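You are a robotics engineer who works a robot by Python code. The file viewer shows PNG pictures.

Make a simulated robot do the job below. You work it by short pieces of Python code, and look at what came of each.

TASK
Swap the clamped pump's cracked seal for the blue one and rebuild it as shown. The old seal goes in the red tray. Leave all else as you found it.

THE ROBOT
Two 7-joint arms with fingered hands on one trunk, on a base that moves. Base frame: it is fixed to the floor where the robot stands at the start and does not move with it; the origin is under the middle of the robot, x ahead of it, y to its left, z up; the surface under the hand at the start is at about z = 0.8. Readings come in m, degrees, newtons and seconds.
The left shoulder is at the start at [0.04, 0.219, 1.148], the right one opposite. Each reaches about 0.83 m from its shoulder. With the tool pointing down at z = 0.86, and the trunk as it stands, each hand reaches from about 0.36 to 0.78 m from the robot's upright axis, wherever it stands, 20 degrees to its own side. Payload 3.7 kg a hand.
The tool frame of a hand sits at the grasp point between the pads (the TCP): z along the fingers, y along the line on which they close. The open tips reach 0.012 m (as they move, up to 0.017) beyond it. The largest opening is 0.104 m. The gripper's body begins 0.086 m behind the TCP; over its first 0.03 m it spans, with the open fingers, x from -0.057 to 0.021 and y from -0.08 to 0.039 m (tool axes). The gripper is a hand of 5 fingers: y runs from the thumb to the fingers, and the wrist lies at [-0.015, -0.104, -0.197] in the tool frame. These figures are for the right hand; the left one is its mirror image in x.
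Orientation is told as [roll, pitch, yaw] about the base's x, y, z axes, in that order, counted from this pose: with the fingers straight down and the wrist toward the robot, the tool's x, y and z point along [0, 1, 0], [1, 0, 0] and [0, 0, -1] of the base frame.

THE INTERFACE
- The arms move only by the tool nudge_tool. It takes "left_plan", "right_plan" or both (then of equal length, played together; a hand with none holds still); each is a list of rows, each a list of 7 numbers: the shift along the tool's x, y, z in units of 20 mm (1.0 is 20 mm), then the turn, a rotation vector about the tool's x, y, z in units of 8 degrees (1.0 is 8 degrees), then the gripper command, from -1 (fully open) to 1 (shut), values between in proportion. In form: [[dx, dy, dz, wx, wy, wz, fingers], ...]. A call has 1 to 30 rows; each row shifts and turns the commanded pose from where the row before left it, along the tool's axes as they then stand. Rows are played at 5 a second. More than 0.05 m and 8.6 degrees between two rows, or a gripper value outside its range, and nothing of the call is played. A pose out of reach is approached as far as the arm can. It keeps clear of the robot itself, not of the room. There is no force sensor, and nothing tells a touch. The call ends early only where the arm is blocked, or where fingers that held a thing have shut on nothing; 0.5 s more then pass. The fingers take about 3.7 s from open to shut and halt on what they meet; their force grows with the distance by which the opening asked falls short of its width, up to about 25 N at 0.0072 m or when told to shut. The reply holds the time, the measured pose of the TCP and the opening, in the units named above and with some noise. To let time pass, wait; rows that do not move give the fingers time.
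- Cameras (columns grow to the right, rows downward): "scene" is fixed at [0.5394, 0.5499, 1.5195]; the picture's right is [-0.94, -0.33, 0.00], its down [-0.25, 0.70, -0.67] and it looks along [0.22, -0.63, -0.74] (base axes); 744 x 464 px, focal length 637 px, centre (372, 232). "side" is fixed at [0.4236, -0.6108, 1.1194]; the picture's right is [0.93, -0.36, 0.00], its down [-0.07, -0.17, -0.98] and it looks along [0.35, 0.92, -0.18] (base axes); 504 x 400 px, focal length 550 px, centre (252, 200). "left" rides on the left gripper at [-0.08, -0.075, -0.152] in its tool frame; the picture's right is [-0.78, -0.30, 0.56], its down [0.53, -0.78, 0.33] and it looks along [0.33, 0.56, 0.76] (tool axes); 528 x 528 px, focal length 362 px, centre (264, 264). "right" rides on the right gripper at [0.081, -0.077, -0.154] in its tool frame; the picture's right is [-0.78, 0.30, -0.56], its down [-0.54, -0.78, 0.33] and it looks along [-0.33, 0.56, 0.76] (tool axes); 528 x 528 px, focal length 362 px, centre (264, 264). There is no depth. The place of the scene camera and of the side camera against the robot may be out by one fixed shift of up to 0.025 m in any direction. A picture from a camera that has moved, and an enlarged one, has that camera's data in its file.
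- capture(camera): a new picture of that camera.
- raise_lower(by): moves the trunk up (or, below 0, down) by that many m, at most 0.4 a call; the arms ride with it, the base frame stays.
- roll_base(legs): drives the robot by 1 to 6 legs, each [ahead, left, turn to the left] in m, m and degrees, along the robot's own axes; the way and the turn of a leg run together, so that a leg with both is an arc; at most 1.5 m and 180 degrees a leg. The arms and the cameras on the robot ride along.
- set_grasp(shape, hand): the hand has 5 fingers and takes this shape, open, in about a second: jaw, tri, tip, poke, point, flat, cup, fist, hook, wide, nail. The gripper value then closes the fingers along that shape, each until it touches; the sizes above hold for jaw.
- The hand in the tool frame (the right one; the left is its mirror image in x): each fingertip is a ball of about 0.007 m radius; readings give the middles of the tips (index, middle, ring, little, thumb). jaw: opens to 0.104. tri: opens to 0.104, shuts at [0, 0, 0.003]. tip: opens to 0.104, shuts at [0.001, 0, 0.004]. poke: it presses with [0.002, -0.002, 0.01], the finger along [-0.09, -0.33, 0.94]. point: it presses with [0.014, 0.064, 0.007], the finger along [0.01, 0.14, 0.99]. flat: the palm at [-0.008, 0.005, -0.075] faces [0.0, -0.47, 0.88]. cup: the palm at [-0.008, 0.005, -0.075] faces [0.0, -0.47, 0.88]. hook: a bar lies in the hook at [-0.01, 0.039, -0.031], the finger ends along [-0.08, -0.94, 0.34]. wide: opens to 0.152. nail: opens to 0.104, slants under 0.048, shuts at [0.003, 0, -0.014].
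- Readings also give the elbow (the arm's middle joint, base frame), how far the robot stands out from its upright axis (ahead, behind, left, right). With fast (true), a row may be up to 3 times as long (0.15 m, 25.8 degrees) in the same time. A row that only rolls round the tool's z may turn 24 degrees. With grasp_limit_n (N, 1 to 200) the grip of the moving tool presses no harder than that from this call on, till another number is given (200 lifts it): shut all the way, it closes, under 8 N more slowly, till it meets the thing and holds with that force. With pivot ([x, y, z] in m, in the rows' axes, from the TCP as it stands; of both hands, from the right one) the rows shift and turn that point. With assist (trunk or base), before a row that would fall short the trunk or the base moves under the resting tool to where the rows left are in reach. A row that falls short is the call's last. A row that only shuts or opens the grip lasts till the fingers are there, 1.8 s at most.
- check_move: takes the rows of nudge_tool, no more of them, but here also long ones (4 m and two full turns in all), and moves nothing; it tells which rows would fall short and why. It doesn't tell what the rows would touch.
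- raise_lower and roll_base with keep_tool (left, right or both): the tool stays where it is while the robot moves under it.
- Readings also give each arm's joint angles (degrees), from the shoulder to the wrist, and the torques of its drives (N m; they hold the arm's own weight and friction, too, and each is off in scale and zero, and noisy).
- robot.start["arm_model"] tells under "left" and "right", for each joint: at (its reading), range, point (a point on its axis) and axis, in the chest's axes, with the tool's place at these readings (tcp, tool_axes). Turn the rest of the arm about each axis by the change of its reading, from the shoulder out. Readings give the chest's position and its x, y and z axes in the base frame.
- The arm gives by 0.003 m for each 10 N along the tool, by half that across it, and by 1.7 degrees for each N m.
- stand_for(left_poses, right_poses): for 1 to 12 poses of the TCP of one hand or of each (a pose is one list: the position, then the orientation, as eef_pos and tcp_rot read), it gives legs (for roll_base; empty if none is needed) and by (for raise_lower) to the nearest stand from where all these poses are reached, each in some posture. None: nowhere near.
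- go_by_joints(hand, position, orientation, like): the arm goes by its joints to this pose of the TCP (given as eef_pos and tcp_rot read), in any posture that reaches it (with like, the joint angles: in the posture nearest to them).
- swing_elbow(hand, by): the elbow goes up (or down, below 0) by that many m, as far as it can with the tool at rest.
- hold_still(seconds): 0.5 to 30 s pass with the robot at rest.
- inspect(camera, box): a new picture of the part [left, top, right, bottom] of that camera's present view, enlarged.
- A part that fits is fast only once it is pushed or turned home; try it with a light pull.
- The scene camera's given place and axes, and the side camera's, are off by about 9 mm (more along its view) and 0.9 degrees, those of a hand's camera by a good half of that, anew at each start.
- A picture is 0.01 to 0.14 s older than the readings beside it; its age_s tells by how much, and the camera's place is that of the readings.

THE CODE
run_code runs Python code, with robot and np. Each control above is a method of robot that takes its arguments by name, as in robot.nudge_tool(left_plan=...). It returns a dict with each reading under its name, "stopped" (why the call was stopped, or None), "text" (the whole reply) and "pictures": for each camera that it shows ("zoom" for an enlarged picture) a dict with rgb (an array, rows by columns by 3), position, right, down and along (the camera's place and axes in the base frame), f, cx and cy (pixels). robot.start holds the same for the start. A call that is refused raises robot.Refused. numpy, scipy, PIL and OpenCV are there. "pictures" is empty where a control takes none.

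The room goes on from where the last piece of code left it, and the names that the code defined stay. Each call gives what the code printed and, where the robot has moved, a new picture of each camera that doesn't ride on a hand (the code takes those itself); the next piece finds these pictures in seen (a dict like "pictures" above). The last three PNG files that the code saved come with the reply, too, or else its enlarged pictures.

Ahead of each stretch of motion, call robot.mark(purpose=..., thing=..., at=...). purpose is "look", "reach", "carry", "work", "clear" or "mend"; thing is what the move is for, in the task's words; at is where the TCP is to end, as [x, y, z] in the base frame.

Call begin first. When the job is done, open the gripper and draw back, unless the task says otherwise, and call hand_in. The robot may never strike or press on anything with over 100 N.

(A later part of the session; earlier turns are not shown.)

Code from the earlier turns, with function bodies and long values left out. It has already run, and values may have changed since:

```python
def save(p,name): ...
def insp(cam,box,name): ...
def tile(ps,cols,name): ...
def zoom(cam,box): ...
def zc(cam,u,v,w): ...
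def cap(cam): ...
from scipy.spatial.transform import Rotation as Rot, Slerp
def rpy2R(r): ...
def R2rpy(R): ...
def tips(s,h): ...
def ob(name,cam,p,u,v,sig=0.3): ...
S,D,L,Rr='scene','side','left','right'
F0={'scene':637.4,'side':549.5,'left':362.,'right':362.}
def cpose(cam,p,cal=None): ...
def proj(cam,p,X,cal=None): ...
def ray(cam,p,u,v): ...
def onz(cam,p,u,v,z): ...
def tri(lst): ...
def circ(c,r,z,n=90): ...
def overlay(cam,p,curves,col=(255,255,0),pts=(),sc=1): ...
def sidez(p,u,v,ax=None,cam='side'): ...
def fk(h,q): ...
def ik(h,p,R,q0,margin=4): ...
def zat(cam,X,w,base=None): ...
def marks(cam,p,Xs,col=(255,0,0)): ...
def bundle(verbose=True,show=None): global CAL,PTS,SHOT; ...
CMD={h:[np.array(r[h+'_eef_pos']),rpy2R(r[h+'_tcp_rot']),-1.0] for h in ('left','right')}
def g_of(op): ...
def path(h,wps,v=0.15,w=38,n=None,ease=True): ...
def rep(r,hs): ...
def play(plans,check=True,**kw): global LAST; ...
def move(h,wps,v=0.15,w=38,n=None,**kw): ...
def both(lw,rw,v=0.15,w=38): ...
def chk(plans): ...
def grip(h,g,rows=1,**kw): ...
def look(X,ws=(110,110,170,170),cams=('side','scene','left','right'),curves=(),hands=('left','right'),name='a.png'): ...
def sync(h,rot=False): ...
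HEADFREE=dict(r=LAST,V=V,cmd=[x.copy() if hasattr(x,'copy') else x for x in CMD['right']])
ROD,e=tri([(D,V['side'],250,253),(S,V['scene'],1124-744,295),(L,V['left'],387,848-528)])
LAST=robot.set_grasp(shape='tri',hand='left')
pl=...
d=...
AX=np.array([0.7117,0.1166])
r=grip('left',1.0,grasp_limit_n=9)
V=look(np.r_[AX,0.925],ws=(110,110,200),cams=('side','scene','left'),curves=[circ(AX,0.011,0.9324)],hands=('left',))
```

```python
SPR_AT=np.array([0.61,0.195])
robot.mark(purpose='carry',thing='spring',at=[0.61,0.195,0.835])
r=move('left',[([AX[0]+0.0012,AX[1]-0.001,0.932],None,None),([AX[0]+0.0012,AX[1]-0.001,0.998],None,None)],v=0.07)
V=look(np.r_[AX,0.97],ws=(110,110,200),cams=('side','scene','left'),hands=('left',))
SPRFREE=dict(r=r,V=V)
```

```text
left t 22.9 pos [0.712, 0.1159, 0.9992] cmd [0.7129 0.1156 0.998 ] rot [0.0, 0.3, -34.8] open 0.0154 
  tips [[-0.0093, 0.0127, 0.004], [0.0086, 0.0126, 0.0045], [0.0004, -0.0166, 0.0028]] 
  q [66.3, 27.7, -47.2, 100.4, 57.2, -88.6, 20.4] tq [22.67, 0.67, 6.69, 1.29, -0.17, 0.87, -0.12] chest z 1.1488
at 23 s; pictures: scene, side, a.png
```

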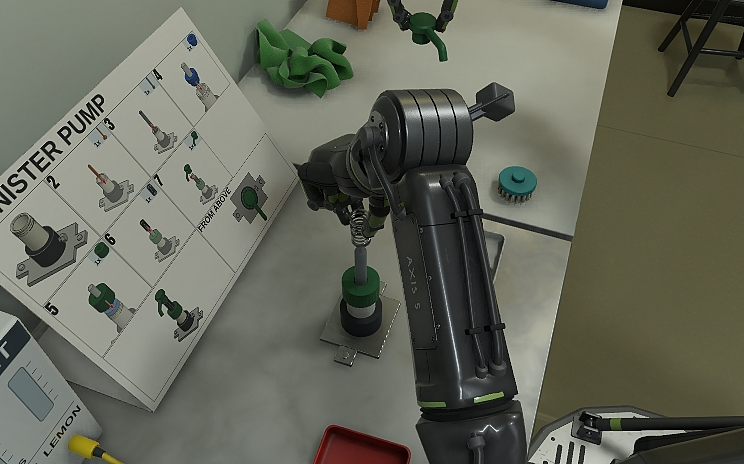

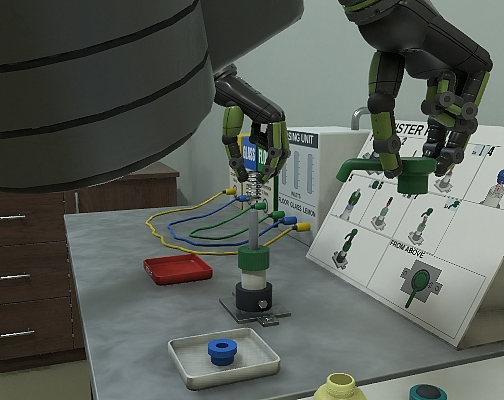

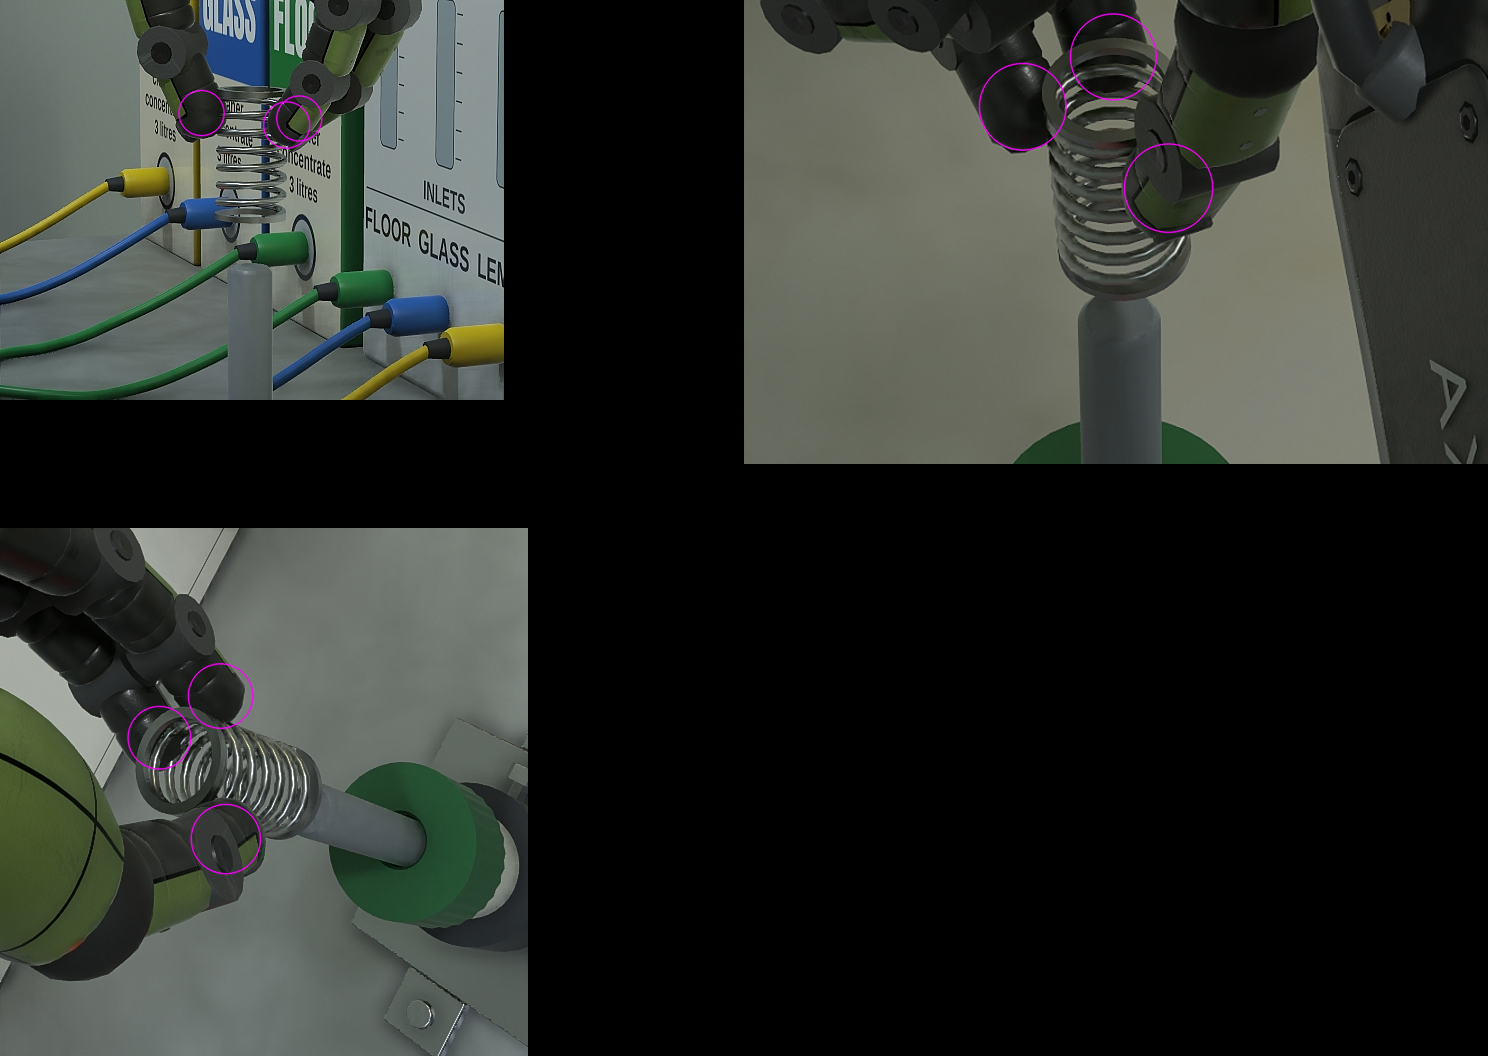

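```python
pl={'left':path('left',[([0.665,0.152,0.985],None,None),([0.615,0.191,0.89],None,None),([0.61,0.195,0.845],None,None)],v=0.16)}
def chain(h,segs):
    """several stretches with their own speeds, played as one"""
    keep=CMD[h]; rows=[];poses=[]
    for wps,v in segs:
        a,b=path(h,wps,v); rows.append(a);poses+=b; CMD[h]=list(b[-1])
    CMD[h]=keep
    return {h:(np.vstack(rows),poses)}
pl=chain('left',[([([0.665,0.152,0.985],None,None),([0.615,0.191,0.89],None,None),([0.61,0.195,0.842],None,None)],0.16),([([0.61,0.195,0.834],None,None)],0.04)])
r=play(pl)
V=look(np.r_[SPR_AT,0.82],ws=(90,110,200),cams=('side','scene','left'),curves=[circ(SPR_AT,0.011,0.7996)],hands=('left',))
```

```text
STOPPED stopped in row 7 (left hand): the held thing left the tool; the commanded pose is now the measured one
left t 24.5 pos [0.6167, 0.1873, 0.9052] cmd [0.6167 0.1873 0.9052] rot [0.0, 0.2, -34.8] open 0.0 
  tips [[-0.0091, 0.0053, 0.0038], [0.0089, 0.0043, 0.004], [0.0006, -0.0074, 0.003]] 
  q [44.4, 48.6, -44.3, 124.3, 54.6, -78.1, 23.8] tq [15.82, 3.21, 6.49, 1.67, -0.33, 0.97, -0.09] chest z 1.1483
at 25 s; pictures: scene, side, a.png
```

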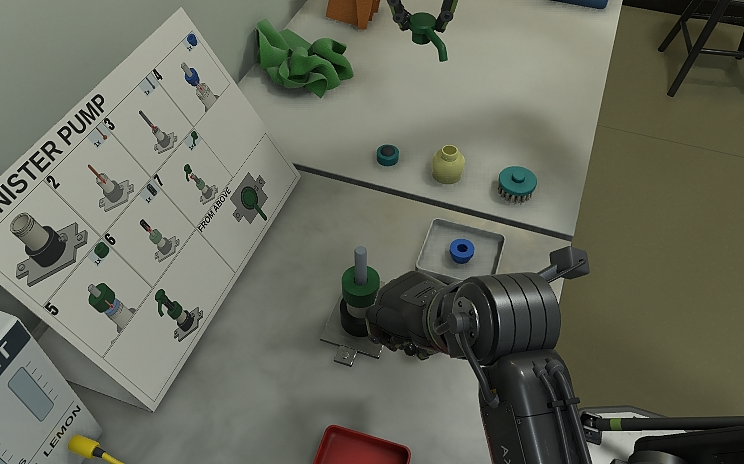

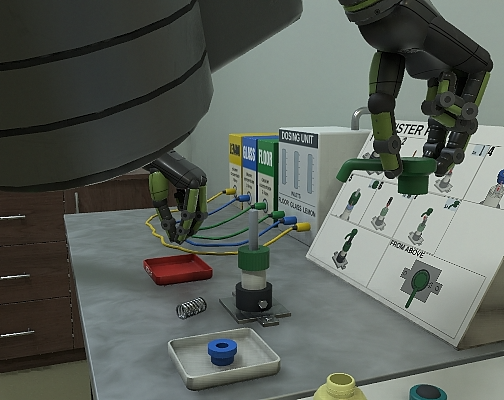

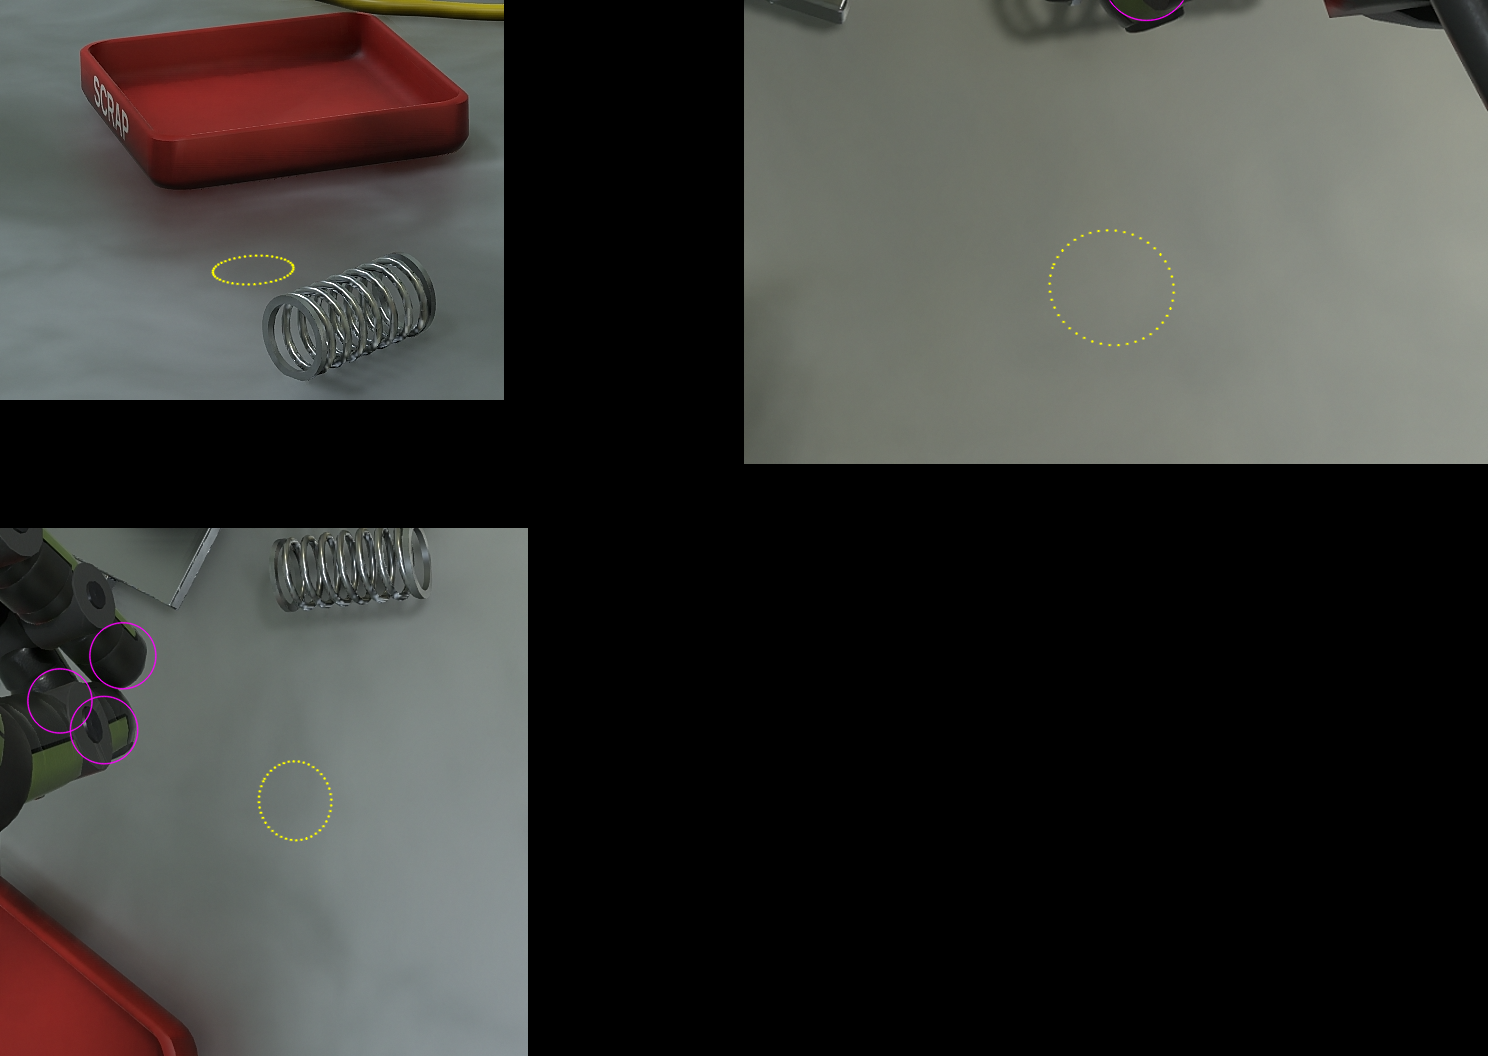

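```python
print(LAST['text'])
L2=cap('left');D2=cap('side');S2=cap('scene')
tile([L2,D2,S2],2,'b.png')
V=look(np.array([0.615,0.12,0.81]),ws=(90,130,200),cams=('side','scene','left'),hands=())
```

```text
time: 24.5
left_eef_pos: [0.6167, 0.1873, 0.9052]
left_tcp_rot: [0.0, 0.2, -34.8]
left_opening: 0.0
left_shape: tri
left_fingertips: [[-0.0091, 0.0053, 0.0038], [0.0089, 0.0043, 0.004], [0.0252, -0.0076, -0.0551], [0.036, -0.0088, -0.0619], [0.0006, -0.0074, 0.003]]
left_joint angles: [44.4, 48.6, -44.3, 124.3, 54.6, -78.1, 23.8]
left_joint torques: [15.82, 3.21, 6.49, 1.67, -0.33, 0.97, -0.09]
left_elbow: [0.3861, 0.4899, 1.0034]
right_eef_pos: [0.7399, -0.2011, 1.0485]
right_tcp_rot: [0.0, 0.2, 5.1]
right_opening: 0.0277
right_shape: tri
right_fingertips: [[0.0074, 0.0216, 0.0036], [-0.0094, 0.0193, 0.0042], [-0.0248, -0.0036, -0.0663], [-0.0372, -0.0065, -0.0711], [-0.0015, -0.0248, 0.0035]]
right_joint angles: [83.0, 49.5, -61.5, 98.1, -115.2, 84.6, -142.0]
right_joint torques: [14.5, 1.18, 6.25, 0.31, -0.42, -0.8, -0.07]
right_elbow: [0.4374, -0.4095, 1.1302]
left joints allow a turn about the tool's z of: [200.0, -130.0]
trunk travel left (down, up): [-0.386, 0.085]
robot x, y, heading: [0.1789, 0.0414, 0.1]
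stands out: [0.62, 0.353, 0.523, 0.526]
chest position: [0.181, 0.0403, 1.1483]
chest axes: [[1.0, -0.0019, -0.0019], [0.0019, 1.0, -0.0001], [0.0019, 0.0001, 1.0]]
stopped in row 7 (left hand): the held thing left the tool; the commanded pose is now the measured one
at 25 s; pictures: b.png, a.png
```

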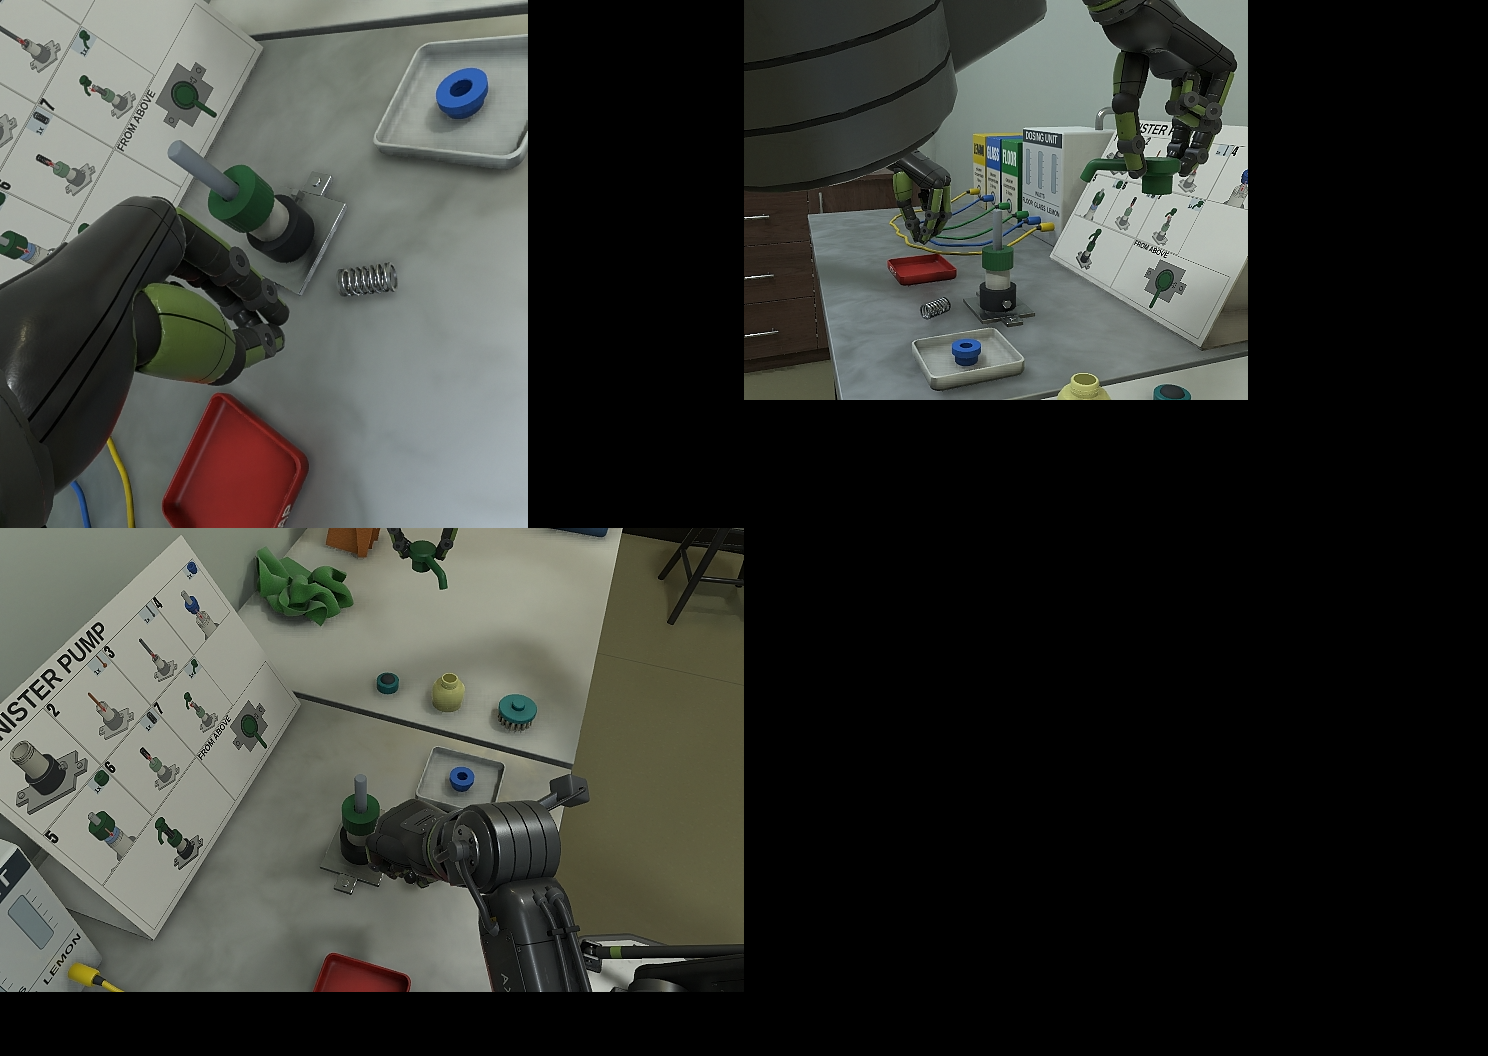

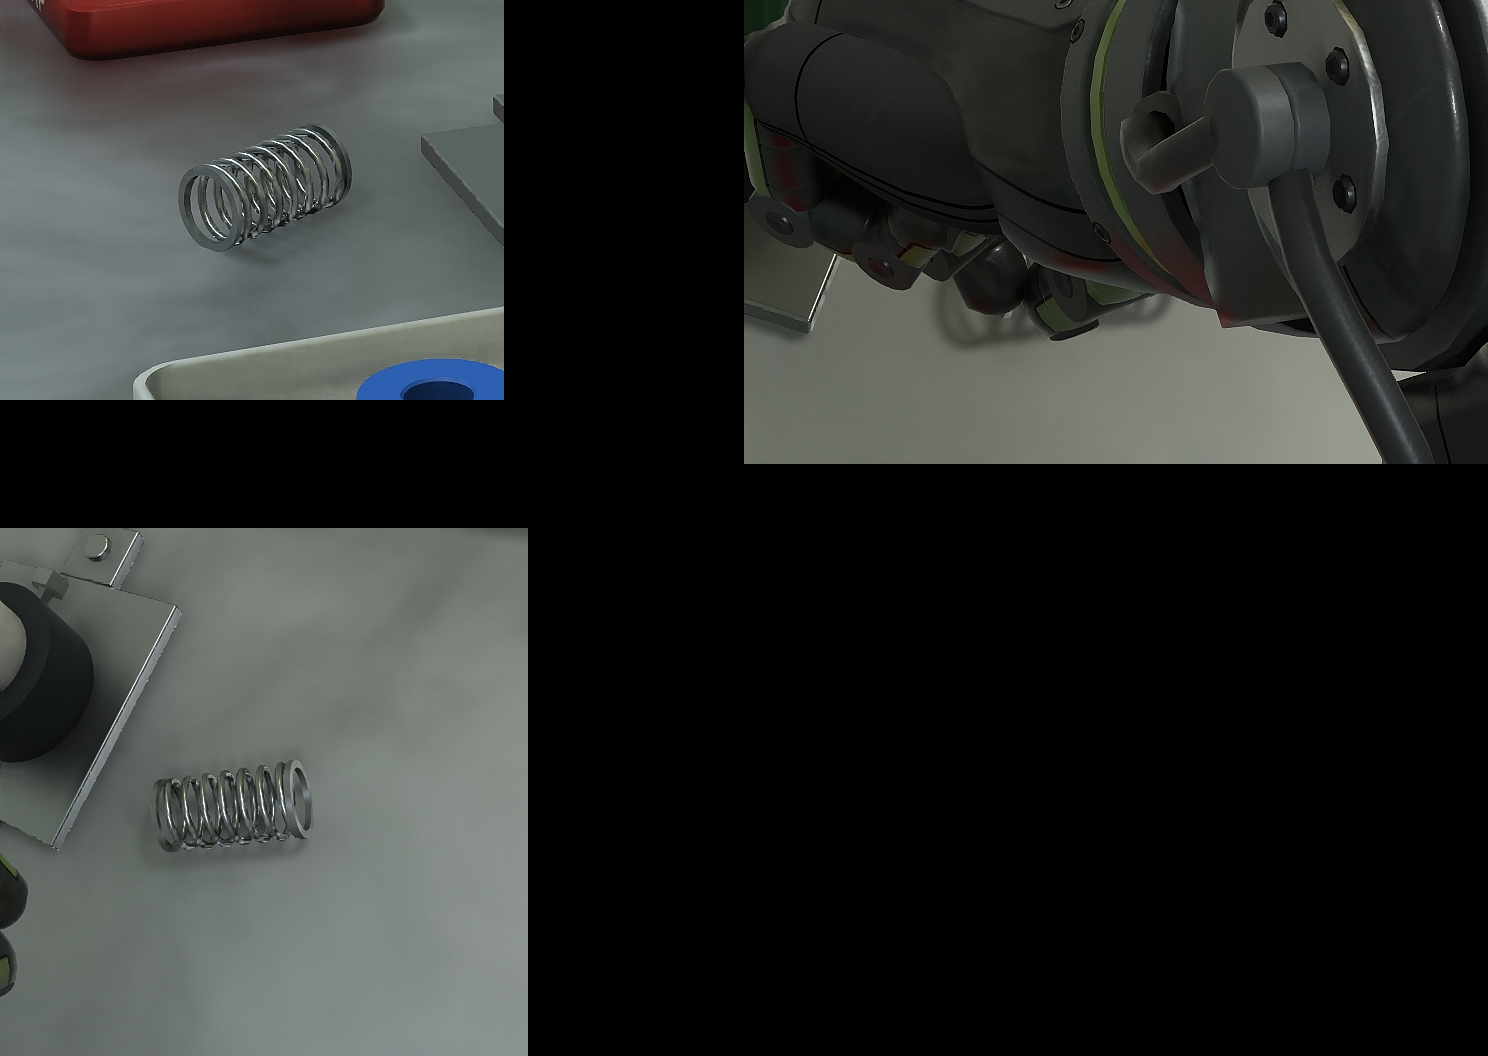

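```python
E1,e1=tri([(D,V['side'],207,208),(L,V['left'],302,271)]);E2,e2=tri([(D,V['side'],323,165),(L,V['left'],164,288)])
print(E1,e1,E2,e2,np.linalg.norm(E2-E1),np.degrees(np.arctan2(*(E2-E1)[[1,0]])))
def box_of(p,cam):
    W,H={'scene':(744,464),'side':(504,400),'left':(528,528),'right':(528,528)}[cam]
    k=p['f']/F0[cam]; l=W/2-p['cx']/k; t=H/2-p['cy']/k
    return [int(round(x)) for x in (l,t,l+W/k,t+H/k)]
HB=box_of(HEADFREE['V']['right'],'right')
def headcheck(name='c.png'):
    p=zoom('right',HB); a=HEADFREE['V']['right']['rgb']
    tile([a,p['rgb'],(a//2+p['rgb']//2)],3,name)
headcheck()
wp=[([0.64,0.17,0.96],-55,g_of(0.03)),([0.70,0.125,0.978],-90,g_of(0.062)),([AX[0],AX[1],0.945],-110,g_of(0.066)),([AX[0],AX[1],0.8815],-120,g_of(0.064))]
pl={'left':path('left',wp,v=0.12)}
rows=np.vstack([pl['left'][0],[[0,0,0,0,0,-190/8/8,1]]*8])
print(len(rows)); print(robot.check_move(left_plan=rows.tolist())['text'])
```

```text
[0.6031 0.1182 0.8103] [0.0008117642323710077, 0.0008117642323711422] [0.639  0.138  0.8097] [0.0010051076853284944, 0.0010051076853284228] 0.04094048458244576 28.832598336696705
22
every row is in reach
left fingertips at the last pose, as now bent (base frame): [[0.722, 0.117, 0.877], [0.705, 0.122, 0.877], [0.686, 0.118, 0.936], [0.675, 0.12, 0.943], [0.71, 0.109, 0.878]]
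at 25 s; pictures: scene, side, c.png
```

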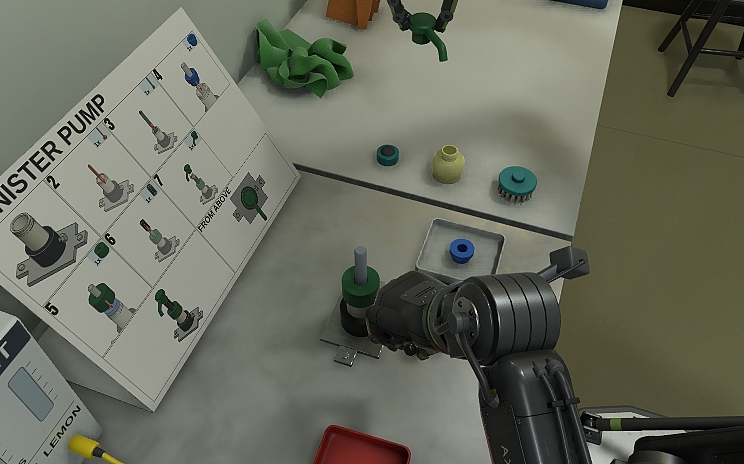

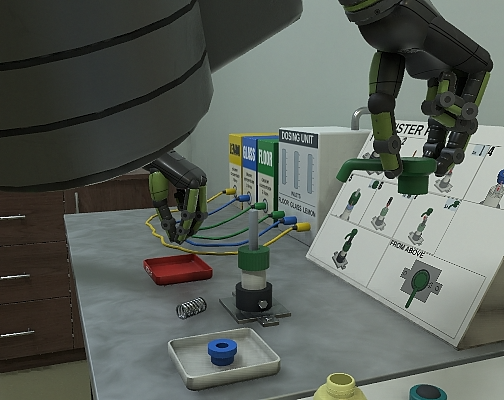

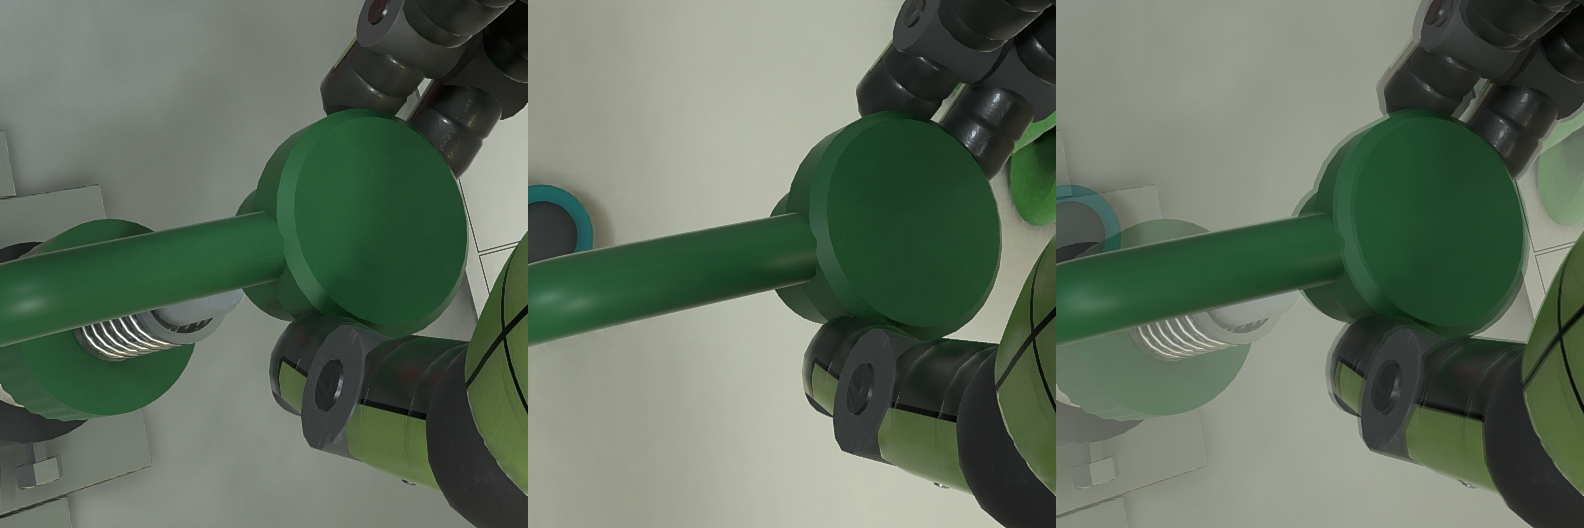

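```python
robot.mark(purpose='reach',thing='collar',at=[float(AX[0]),float(AX[1]),0.8815])
r=play(pl,grasp_limit_n=200)
V=look(np.r_[AX,0.90],ws=(130,130,220),cams=('side','scene','left'),curves=[circ(AX,0.023,0.8905)],hands=('left',))
headcheck(); print(r['right_fingertips'],r['right_opening'])
```

```text
left t 28.1 pos [0.7126, 0.1159, 0.881] cmd [0.7117 0.1166 0.8815] rot [-0.3, 0.1, -120.1] open 0.0648 
  tips [[-0.0095, 0.0387, 0.0032], [0.008, 0.039, 0.0037], [0.0002, -0.0409, 0.0036]] 
  q [67.4, 14.7, -52.1, 53.8, 90.6, -99.2, -85.1] tq [25.34, 0.61, 4.93, 2.3, 0.67, 0.2, -0.04] chest z 1.1495
[[0.0077, 0.0203, 0.0039], [-0.0094, 0.0193, 0.0042], [-0.0248, -0.0036, -0.0663], [-0.0372, -0.0065, -0.0711], [0.0, -0.0249, 0.0032]] 0.0277
at 28 s; pictures: scene, side, a.png, c.png
```

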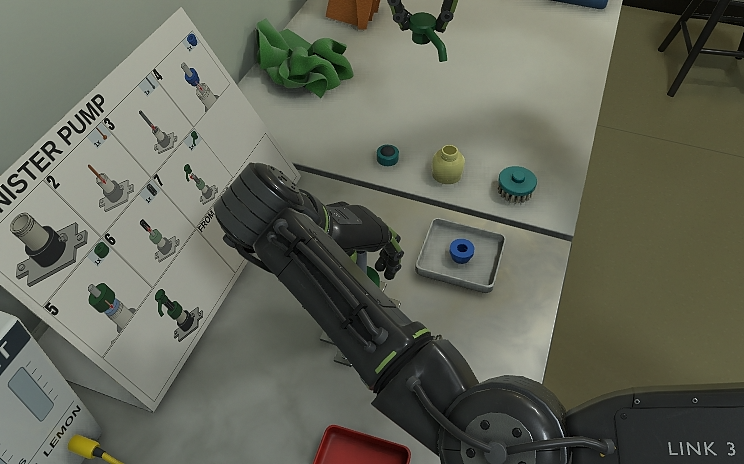

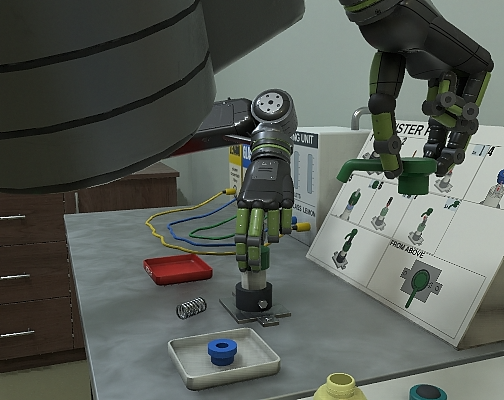

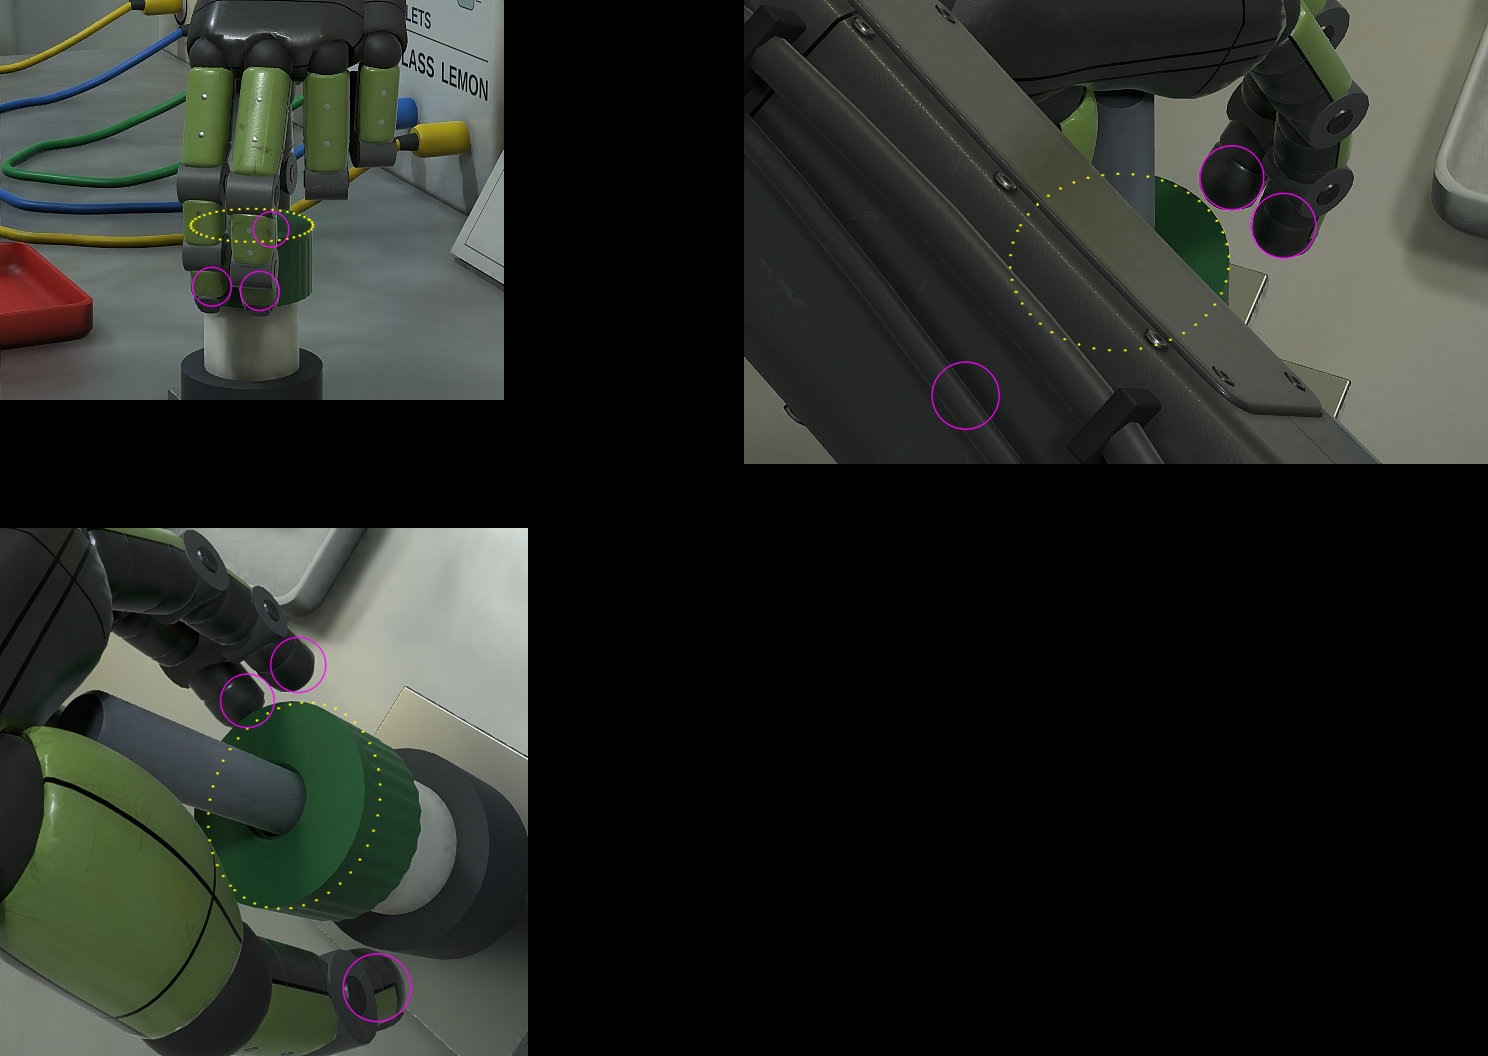

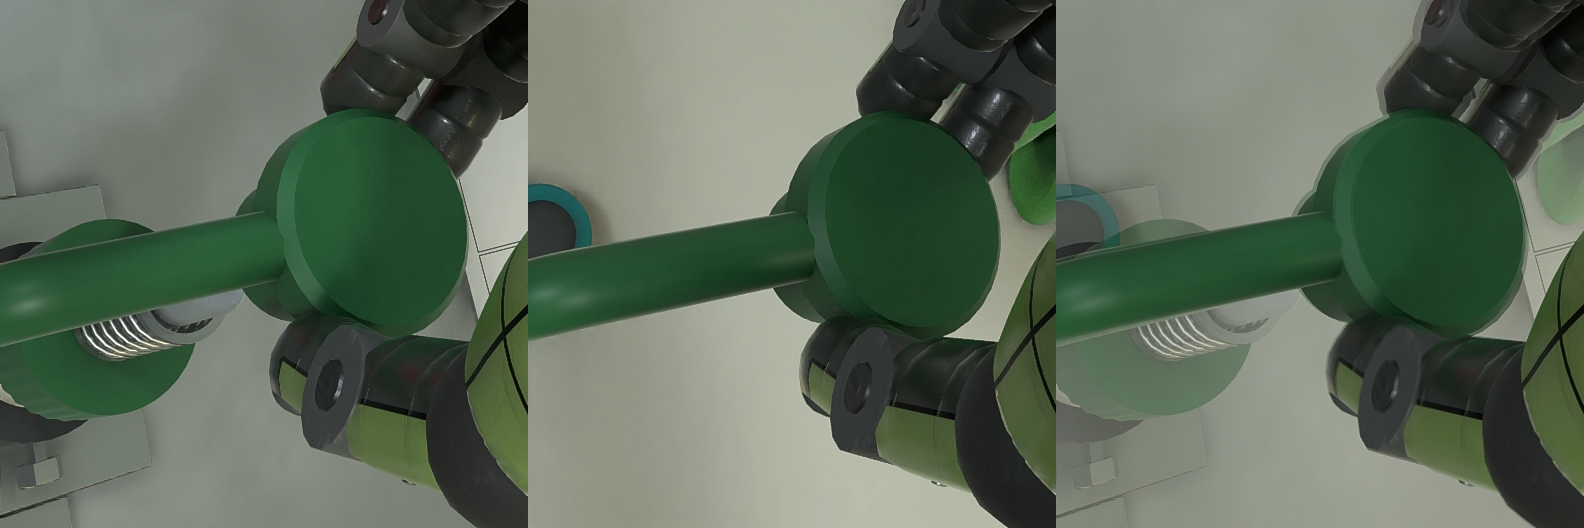

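```python
VC0=V; RC0=LAST
def roll(h,dyaw,step=16,g=None):
    p,R,g0=CMD[h]; g=g0 if g is None else g
    N=int(np.ceil(abs(dyaw)/step))+1; wt=np.ones(N); wt[0]=wt[-1]=.5; wt*=dyaw/wt.sum()
    rows=[];poses=[]
    for a in wt:
        rows.append([0,0,0,0,0,-a/8,g]); R=R@Rot.from_rotvec([0,0,-np.radians(a)]).as_matrix(); poses.append((p,R,g))
    return {h:(np.array(rows,float),poses)}
robot.mark(purpose='work',thing='collar',at=[float(AX[0]),float(AX[1]),0.8815])
r=grip('left',1.0)
r=play(roll('left',190,14))
V=look(np.r_[AX,0.89],ws=(100,130,220),cams=('side','scene','left'),curves=[circ(AX,0.023,0.8905),circ(AX,0.023,0.8645)],hands=('left',))
```

```text
left t 30.0 pos [0.7125, 0.1156, 0.881] cmd [0.7117 0.1166 0.8815] rot [-0.4, 0.1, -120.0] open 0.0361 
  tips [[-0.0092, 0.0255, 0.0035], [0.0089, 0.0255, 0.0037], [0.001, -0.0276, 0.0027]] 
  q [67.4, 14.6, -52.1, 53.8, 90.6, -99.2, -85.1] tq [27.03, 0.62, 5.15, 2.35, 0.64, 0.11, -0.08] chest z 1.1495
left t 33.4 pos [0.712, 0.1157, 0.882] cmd [0.7117 0.1166 0.8815] rot [-0.5, -0.2, 70.1] open 0.0341 
  tips [[-0.0082, 0.0246, 0.004], [0.0096, 0.0252, 0.0053], [0.0023, -0.0278, 0.0032]] 
  q [78.7, 9.1, -86.3, 77.5, 51.6, -115.9, 132.3] tq [24.51, -0.83, 7.1, 0.39, -0.89, 0.99, 0.14] chest z 1.1477
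at 33 s; pictures: scene, side, a.png
```

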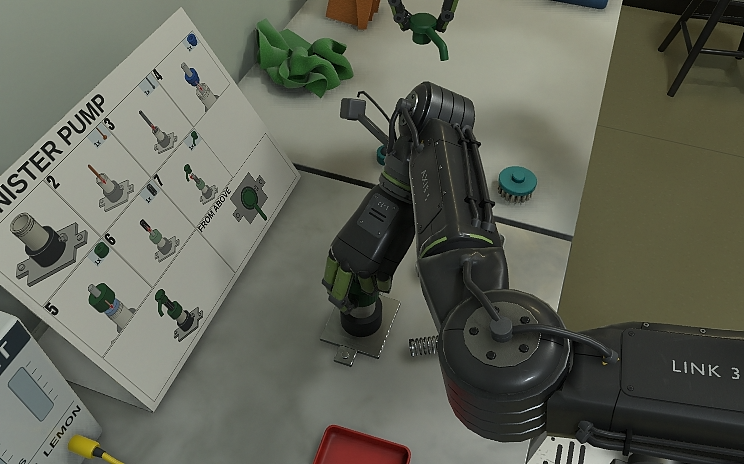

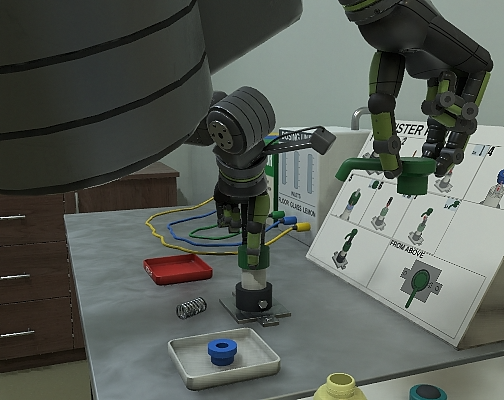

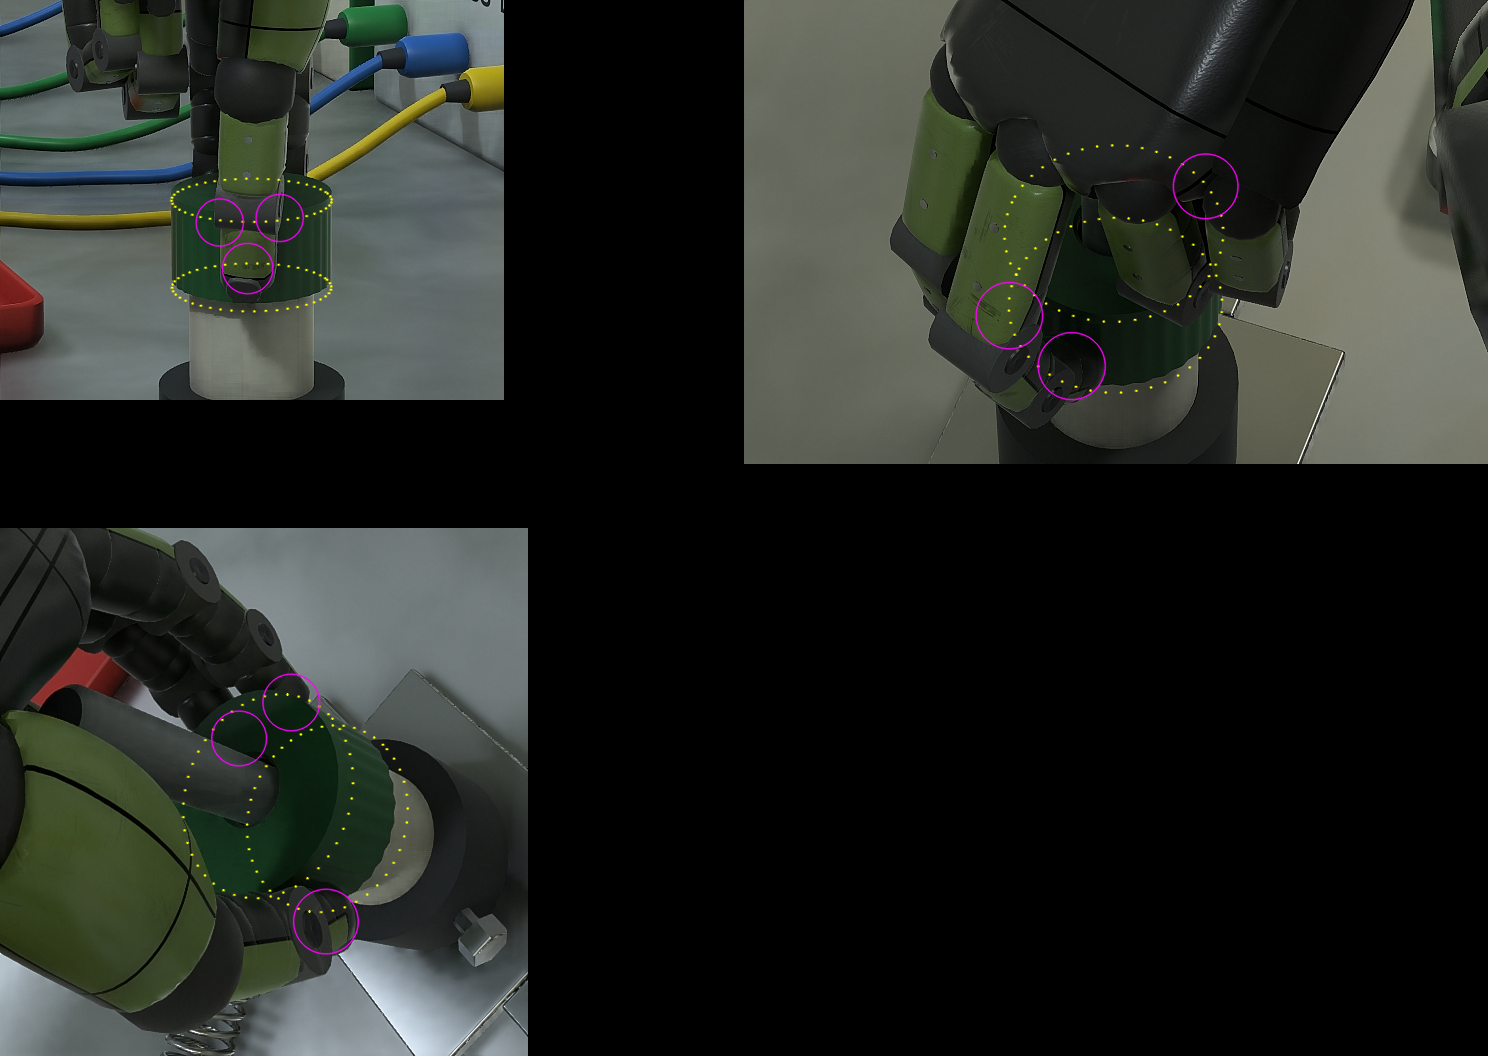

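```python
VC1=V; RC1=LAST
def seq(h,*fs):
    keep=CMD[h]; rows=[];poses=[]
    for f in fs:
        a,b=f()[h]; rows.append(a);poses+=b; CMD[h]=list(b[-1])
    CMD[h]=keep
    return {h:(np.vstack(rows),poses)}
def G(h,g,n=1): return lambda:{h:(np.array([[0,0,0,0,0,0,g]]*n,float),[(CMD[h][0],CMD[h][1],g)]*n)}
def P(h,wps,v=0.15,w=38,n=None): return lambda:{h:path(h,wps,v,w,n)}
def RL(h,d,step=16): return lambda:roll(h,d,step)
r=play(seq('left',G('left',g_of(0.060)),RL('left',-195,20)))
r=play(seq('left',P('left',[([AX[0]-0.0005,AX[1]+0.0003,0.8835],None,g_of(0.052))],n=1),G('left',1.0),RL('left',180,14),P('left',[([AX[0],AX[1]+0.0005,0.889],None,None)],v=0.02)))
V=look(np.r_[AX,0.89],ws=(100,130,220),cams=('side','scene','left'),curves=[circ(AX,0.023,0.8905),circ(AX,0.023,0.8645)],hands=('left',))
```

```text
left t 37.0 pos [0.7114, 0.1148, 0.8821] cmd [0.7117 0.1166 0.8815] rot [0.0, -0.5, -125.3] open 0.0603 
  tips [[-0.0078, 0.037, 0.0039], [0.0092, 0.037, 0.0042], [-0.0002, -0.0376, 0.0025]] 
  q [80.6, 17.6, -83.6, 50.4, 118.2, -88.9, -93.9] tq [26.37, 1.06, 5.35, 0.51, 0.65, 0.05, -0.11] chest z 1.1472
left t 42.0 pos [0.7123, 0.1175, 0.8863] cmd [0.7117 0.1171 0.889 ] rot [0.1, 0.1, 54.9] open 0.0334 
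  tips [[-0.0078, 0.0259, 0.0034], [0.0086, 0.0245, 0.0044], [0.0003, -0.0277, 0.0032]] 
  q [86.3, 13.3, -96.8, 85.8, 57.5, -104.8, 126.0] tq [29.03, 0.23, 8.83, -0.76, -1.92, 0.06, 0.15] chest z 1.1482
at 42 s; pictures: scene, side, a.png
```

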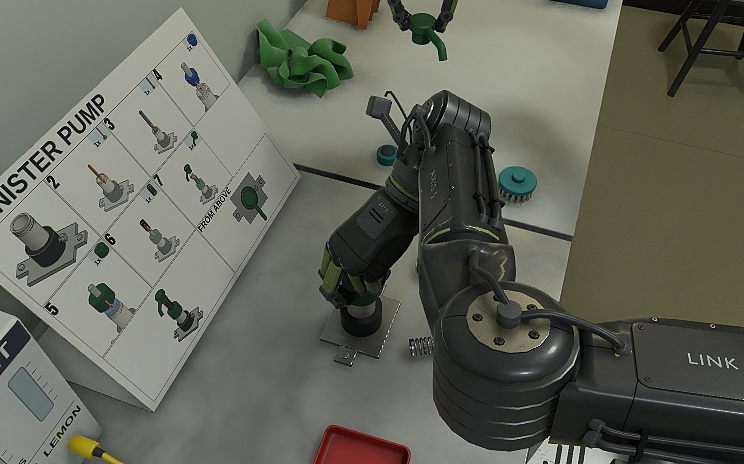

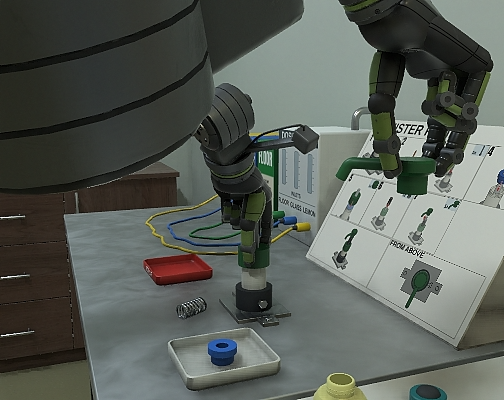

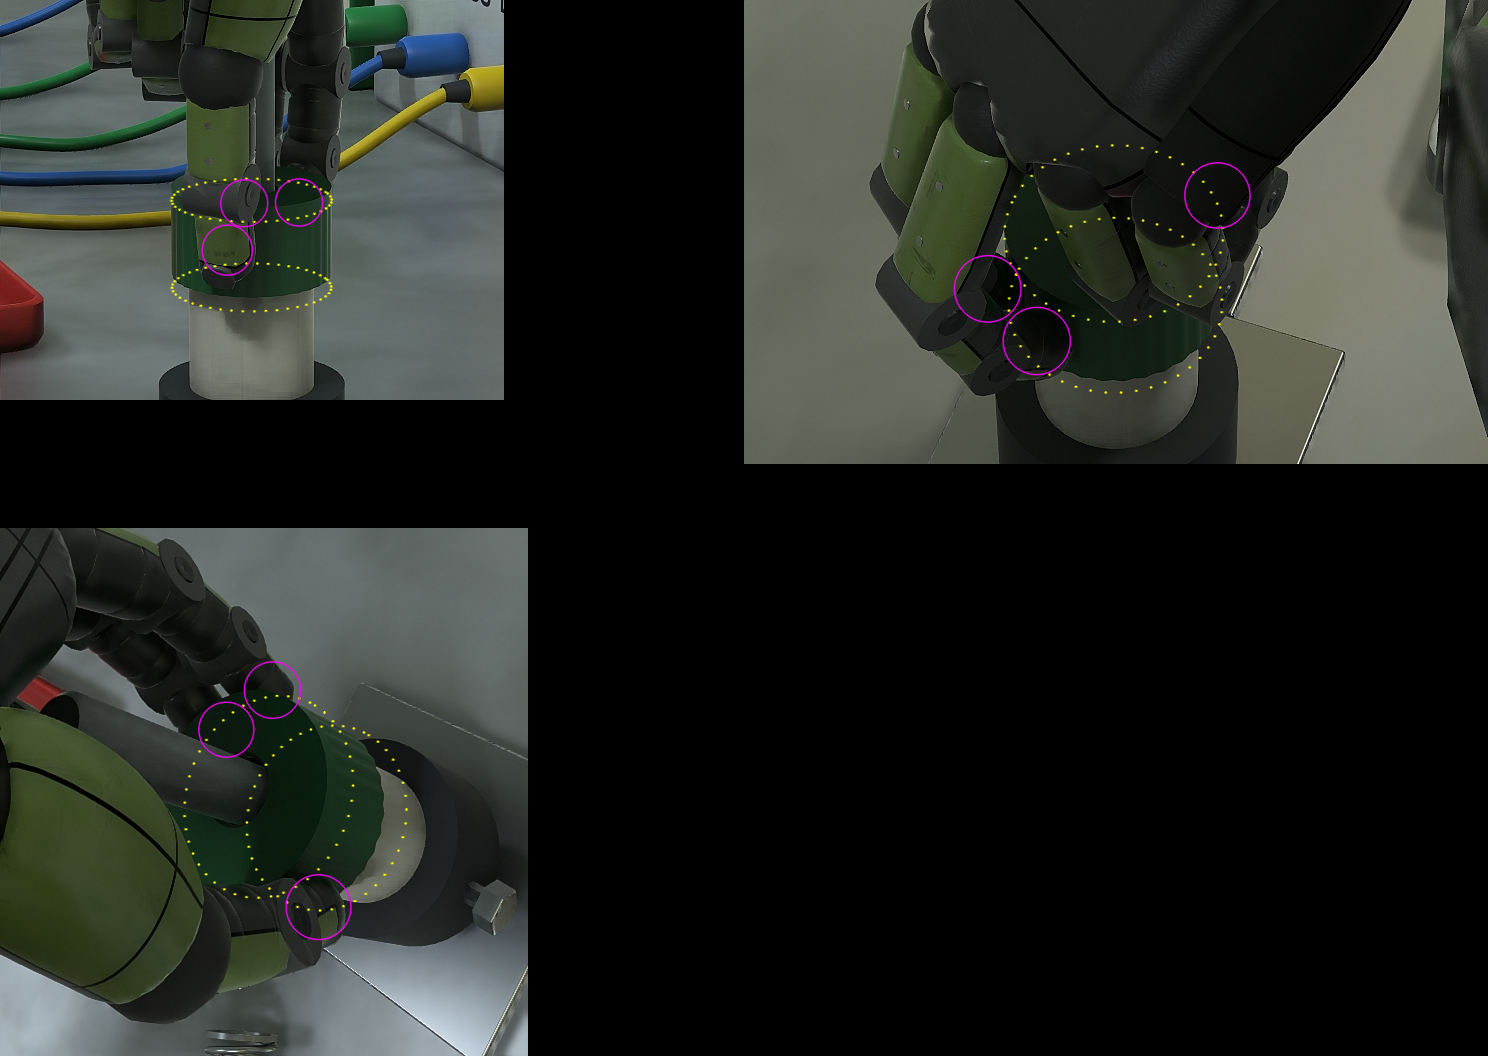

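```python
r=play(seq('left',P('left',[([AX[0],AX[1]+0.0005,0.8855],None,None)],n=1),G('left',g_of(0.060)),RL('left',-180,20)))
r=play(seq('left',G('left',1.0),RL('left',180,14),P('left',[([AX[0],AX[1]+0.0005,0.891],None,None)],v=0.02)))
V=look(np.r_[AX,0.89],ws=(100,130,220),cams=('side','scene','left'),curves=[circ(AX,0.023,0.8905),circ(AX,0.023,0.8645)],hands=('left',))
```

```text
left t 45.8 pos [0.7127, 0.1174, 0.8868] cmd [0.7117 0.1171 0.8855] rot [0.3, -0.1, -125.1] open 0.061 
  tips [[-0.0086, 0.0369, 0.005], [0.0079, 0.0365, 0.0037], [-0.0002, -0.0388, 0.0033]] 
  q [81.0, 18.1, -84.0, 51.3, 118.4, -88.6, -93.5] tq [27.03, 0.65, 5.78, 0.64, 0.68, 0.09, -0.06] chest z 1.1479
left t 50.6 pos [0.7099, 0.119, 0.8872] cmd [0.7117 0.1171 0.891 ] rot [0.0, -0.2, 55.0] open 0.0322 
  tips [[-0.0077, 0.0246, 0.0038], [0.0081, 0.025, 0.0037], [-0.0008, -0.0276, 0.003]] 
  q [87.7, 13.4, -98.4, 86.2, 59.0, -104.1, 126.9] tq [28.51, -0.43, 9.22, -0.79, -1.77, 0.57, 0.24] chest z 1.1469
at 51 s; pictures: scene, side, a.png
```

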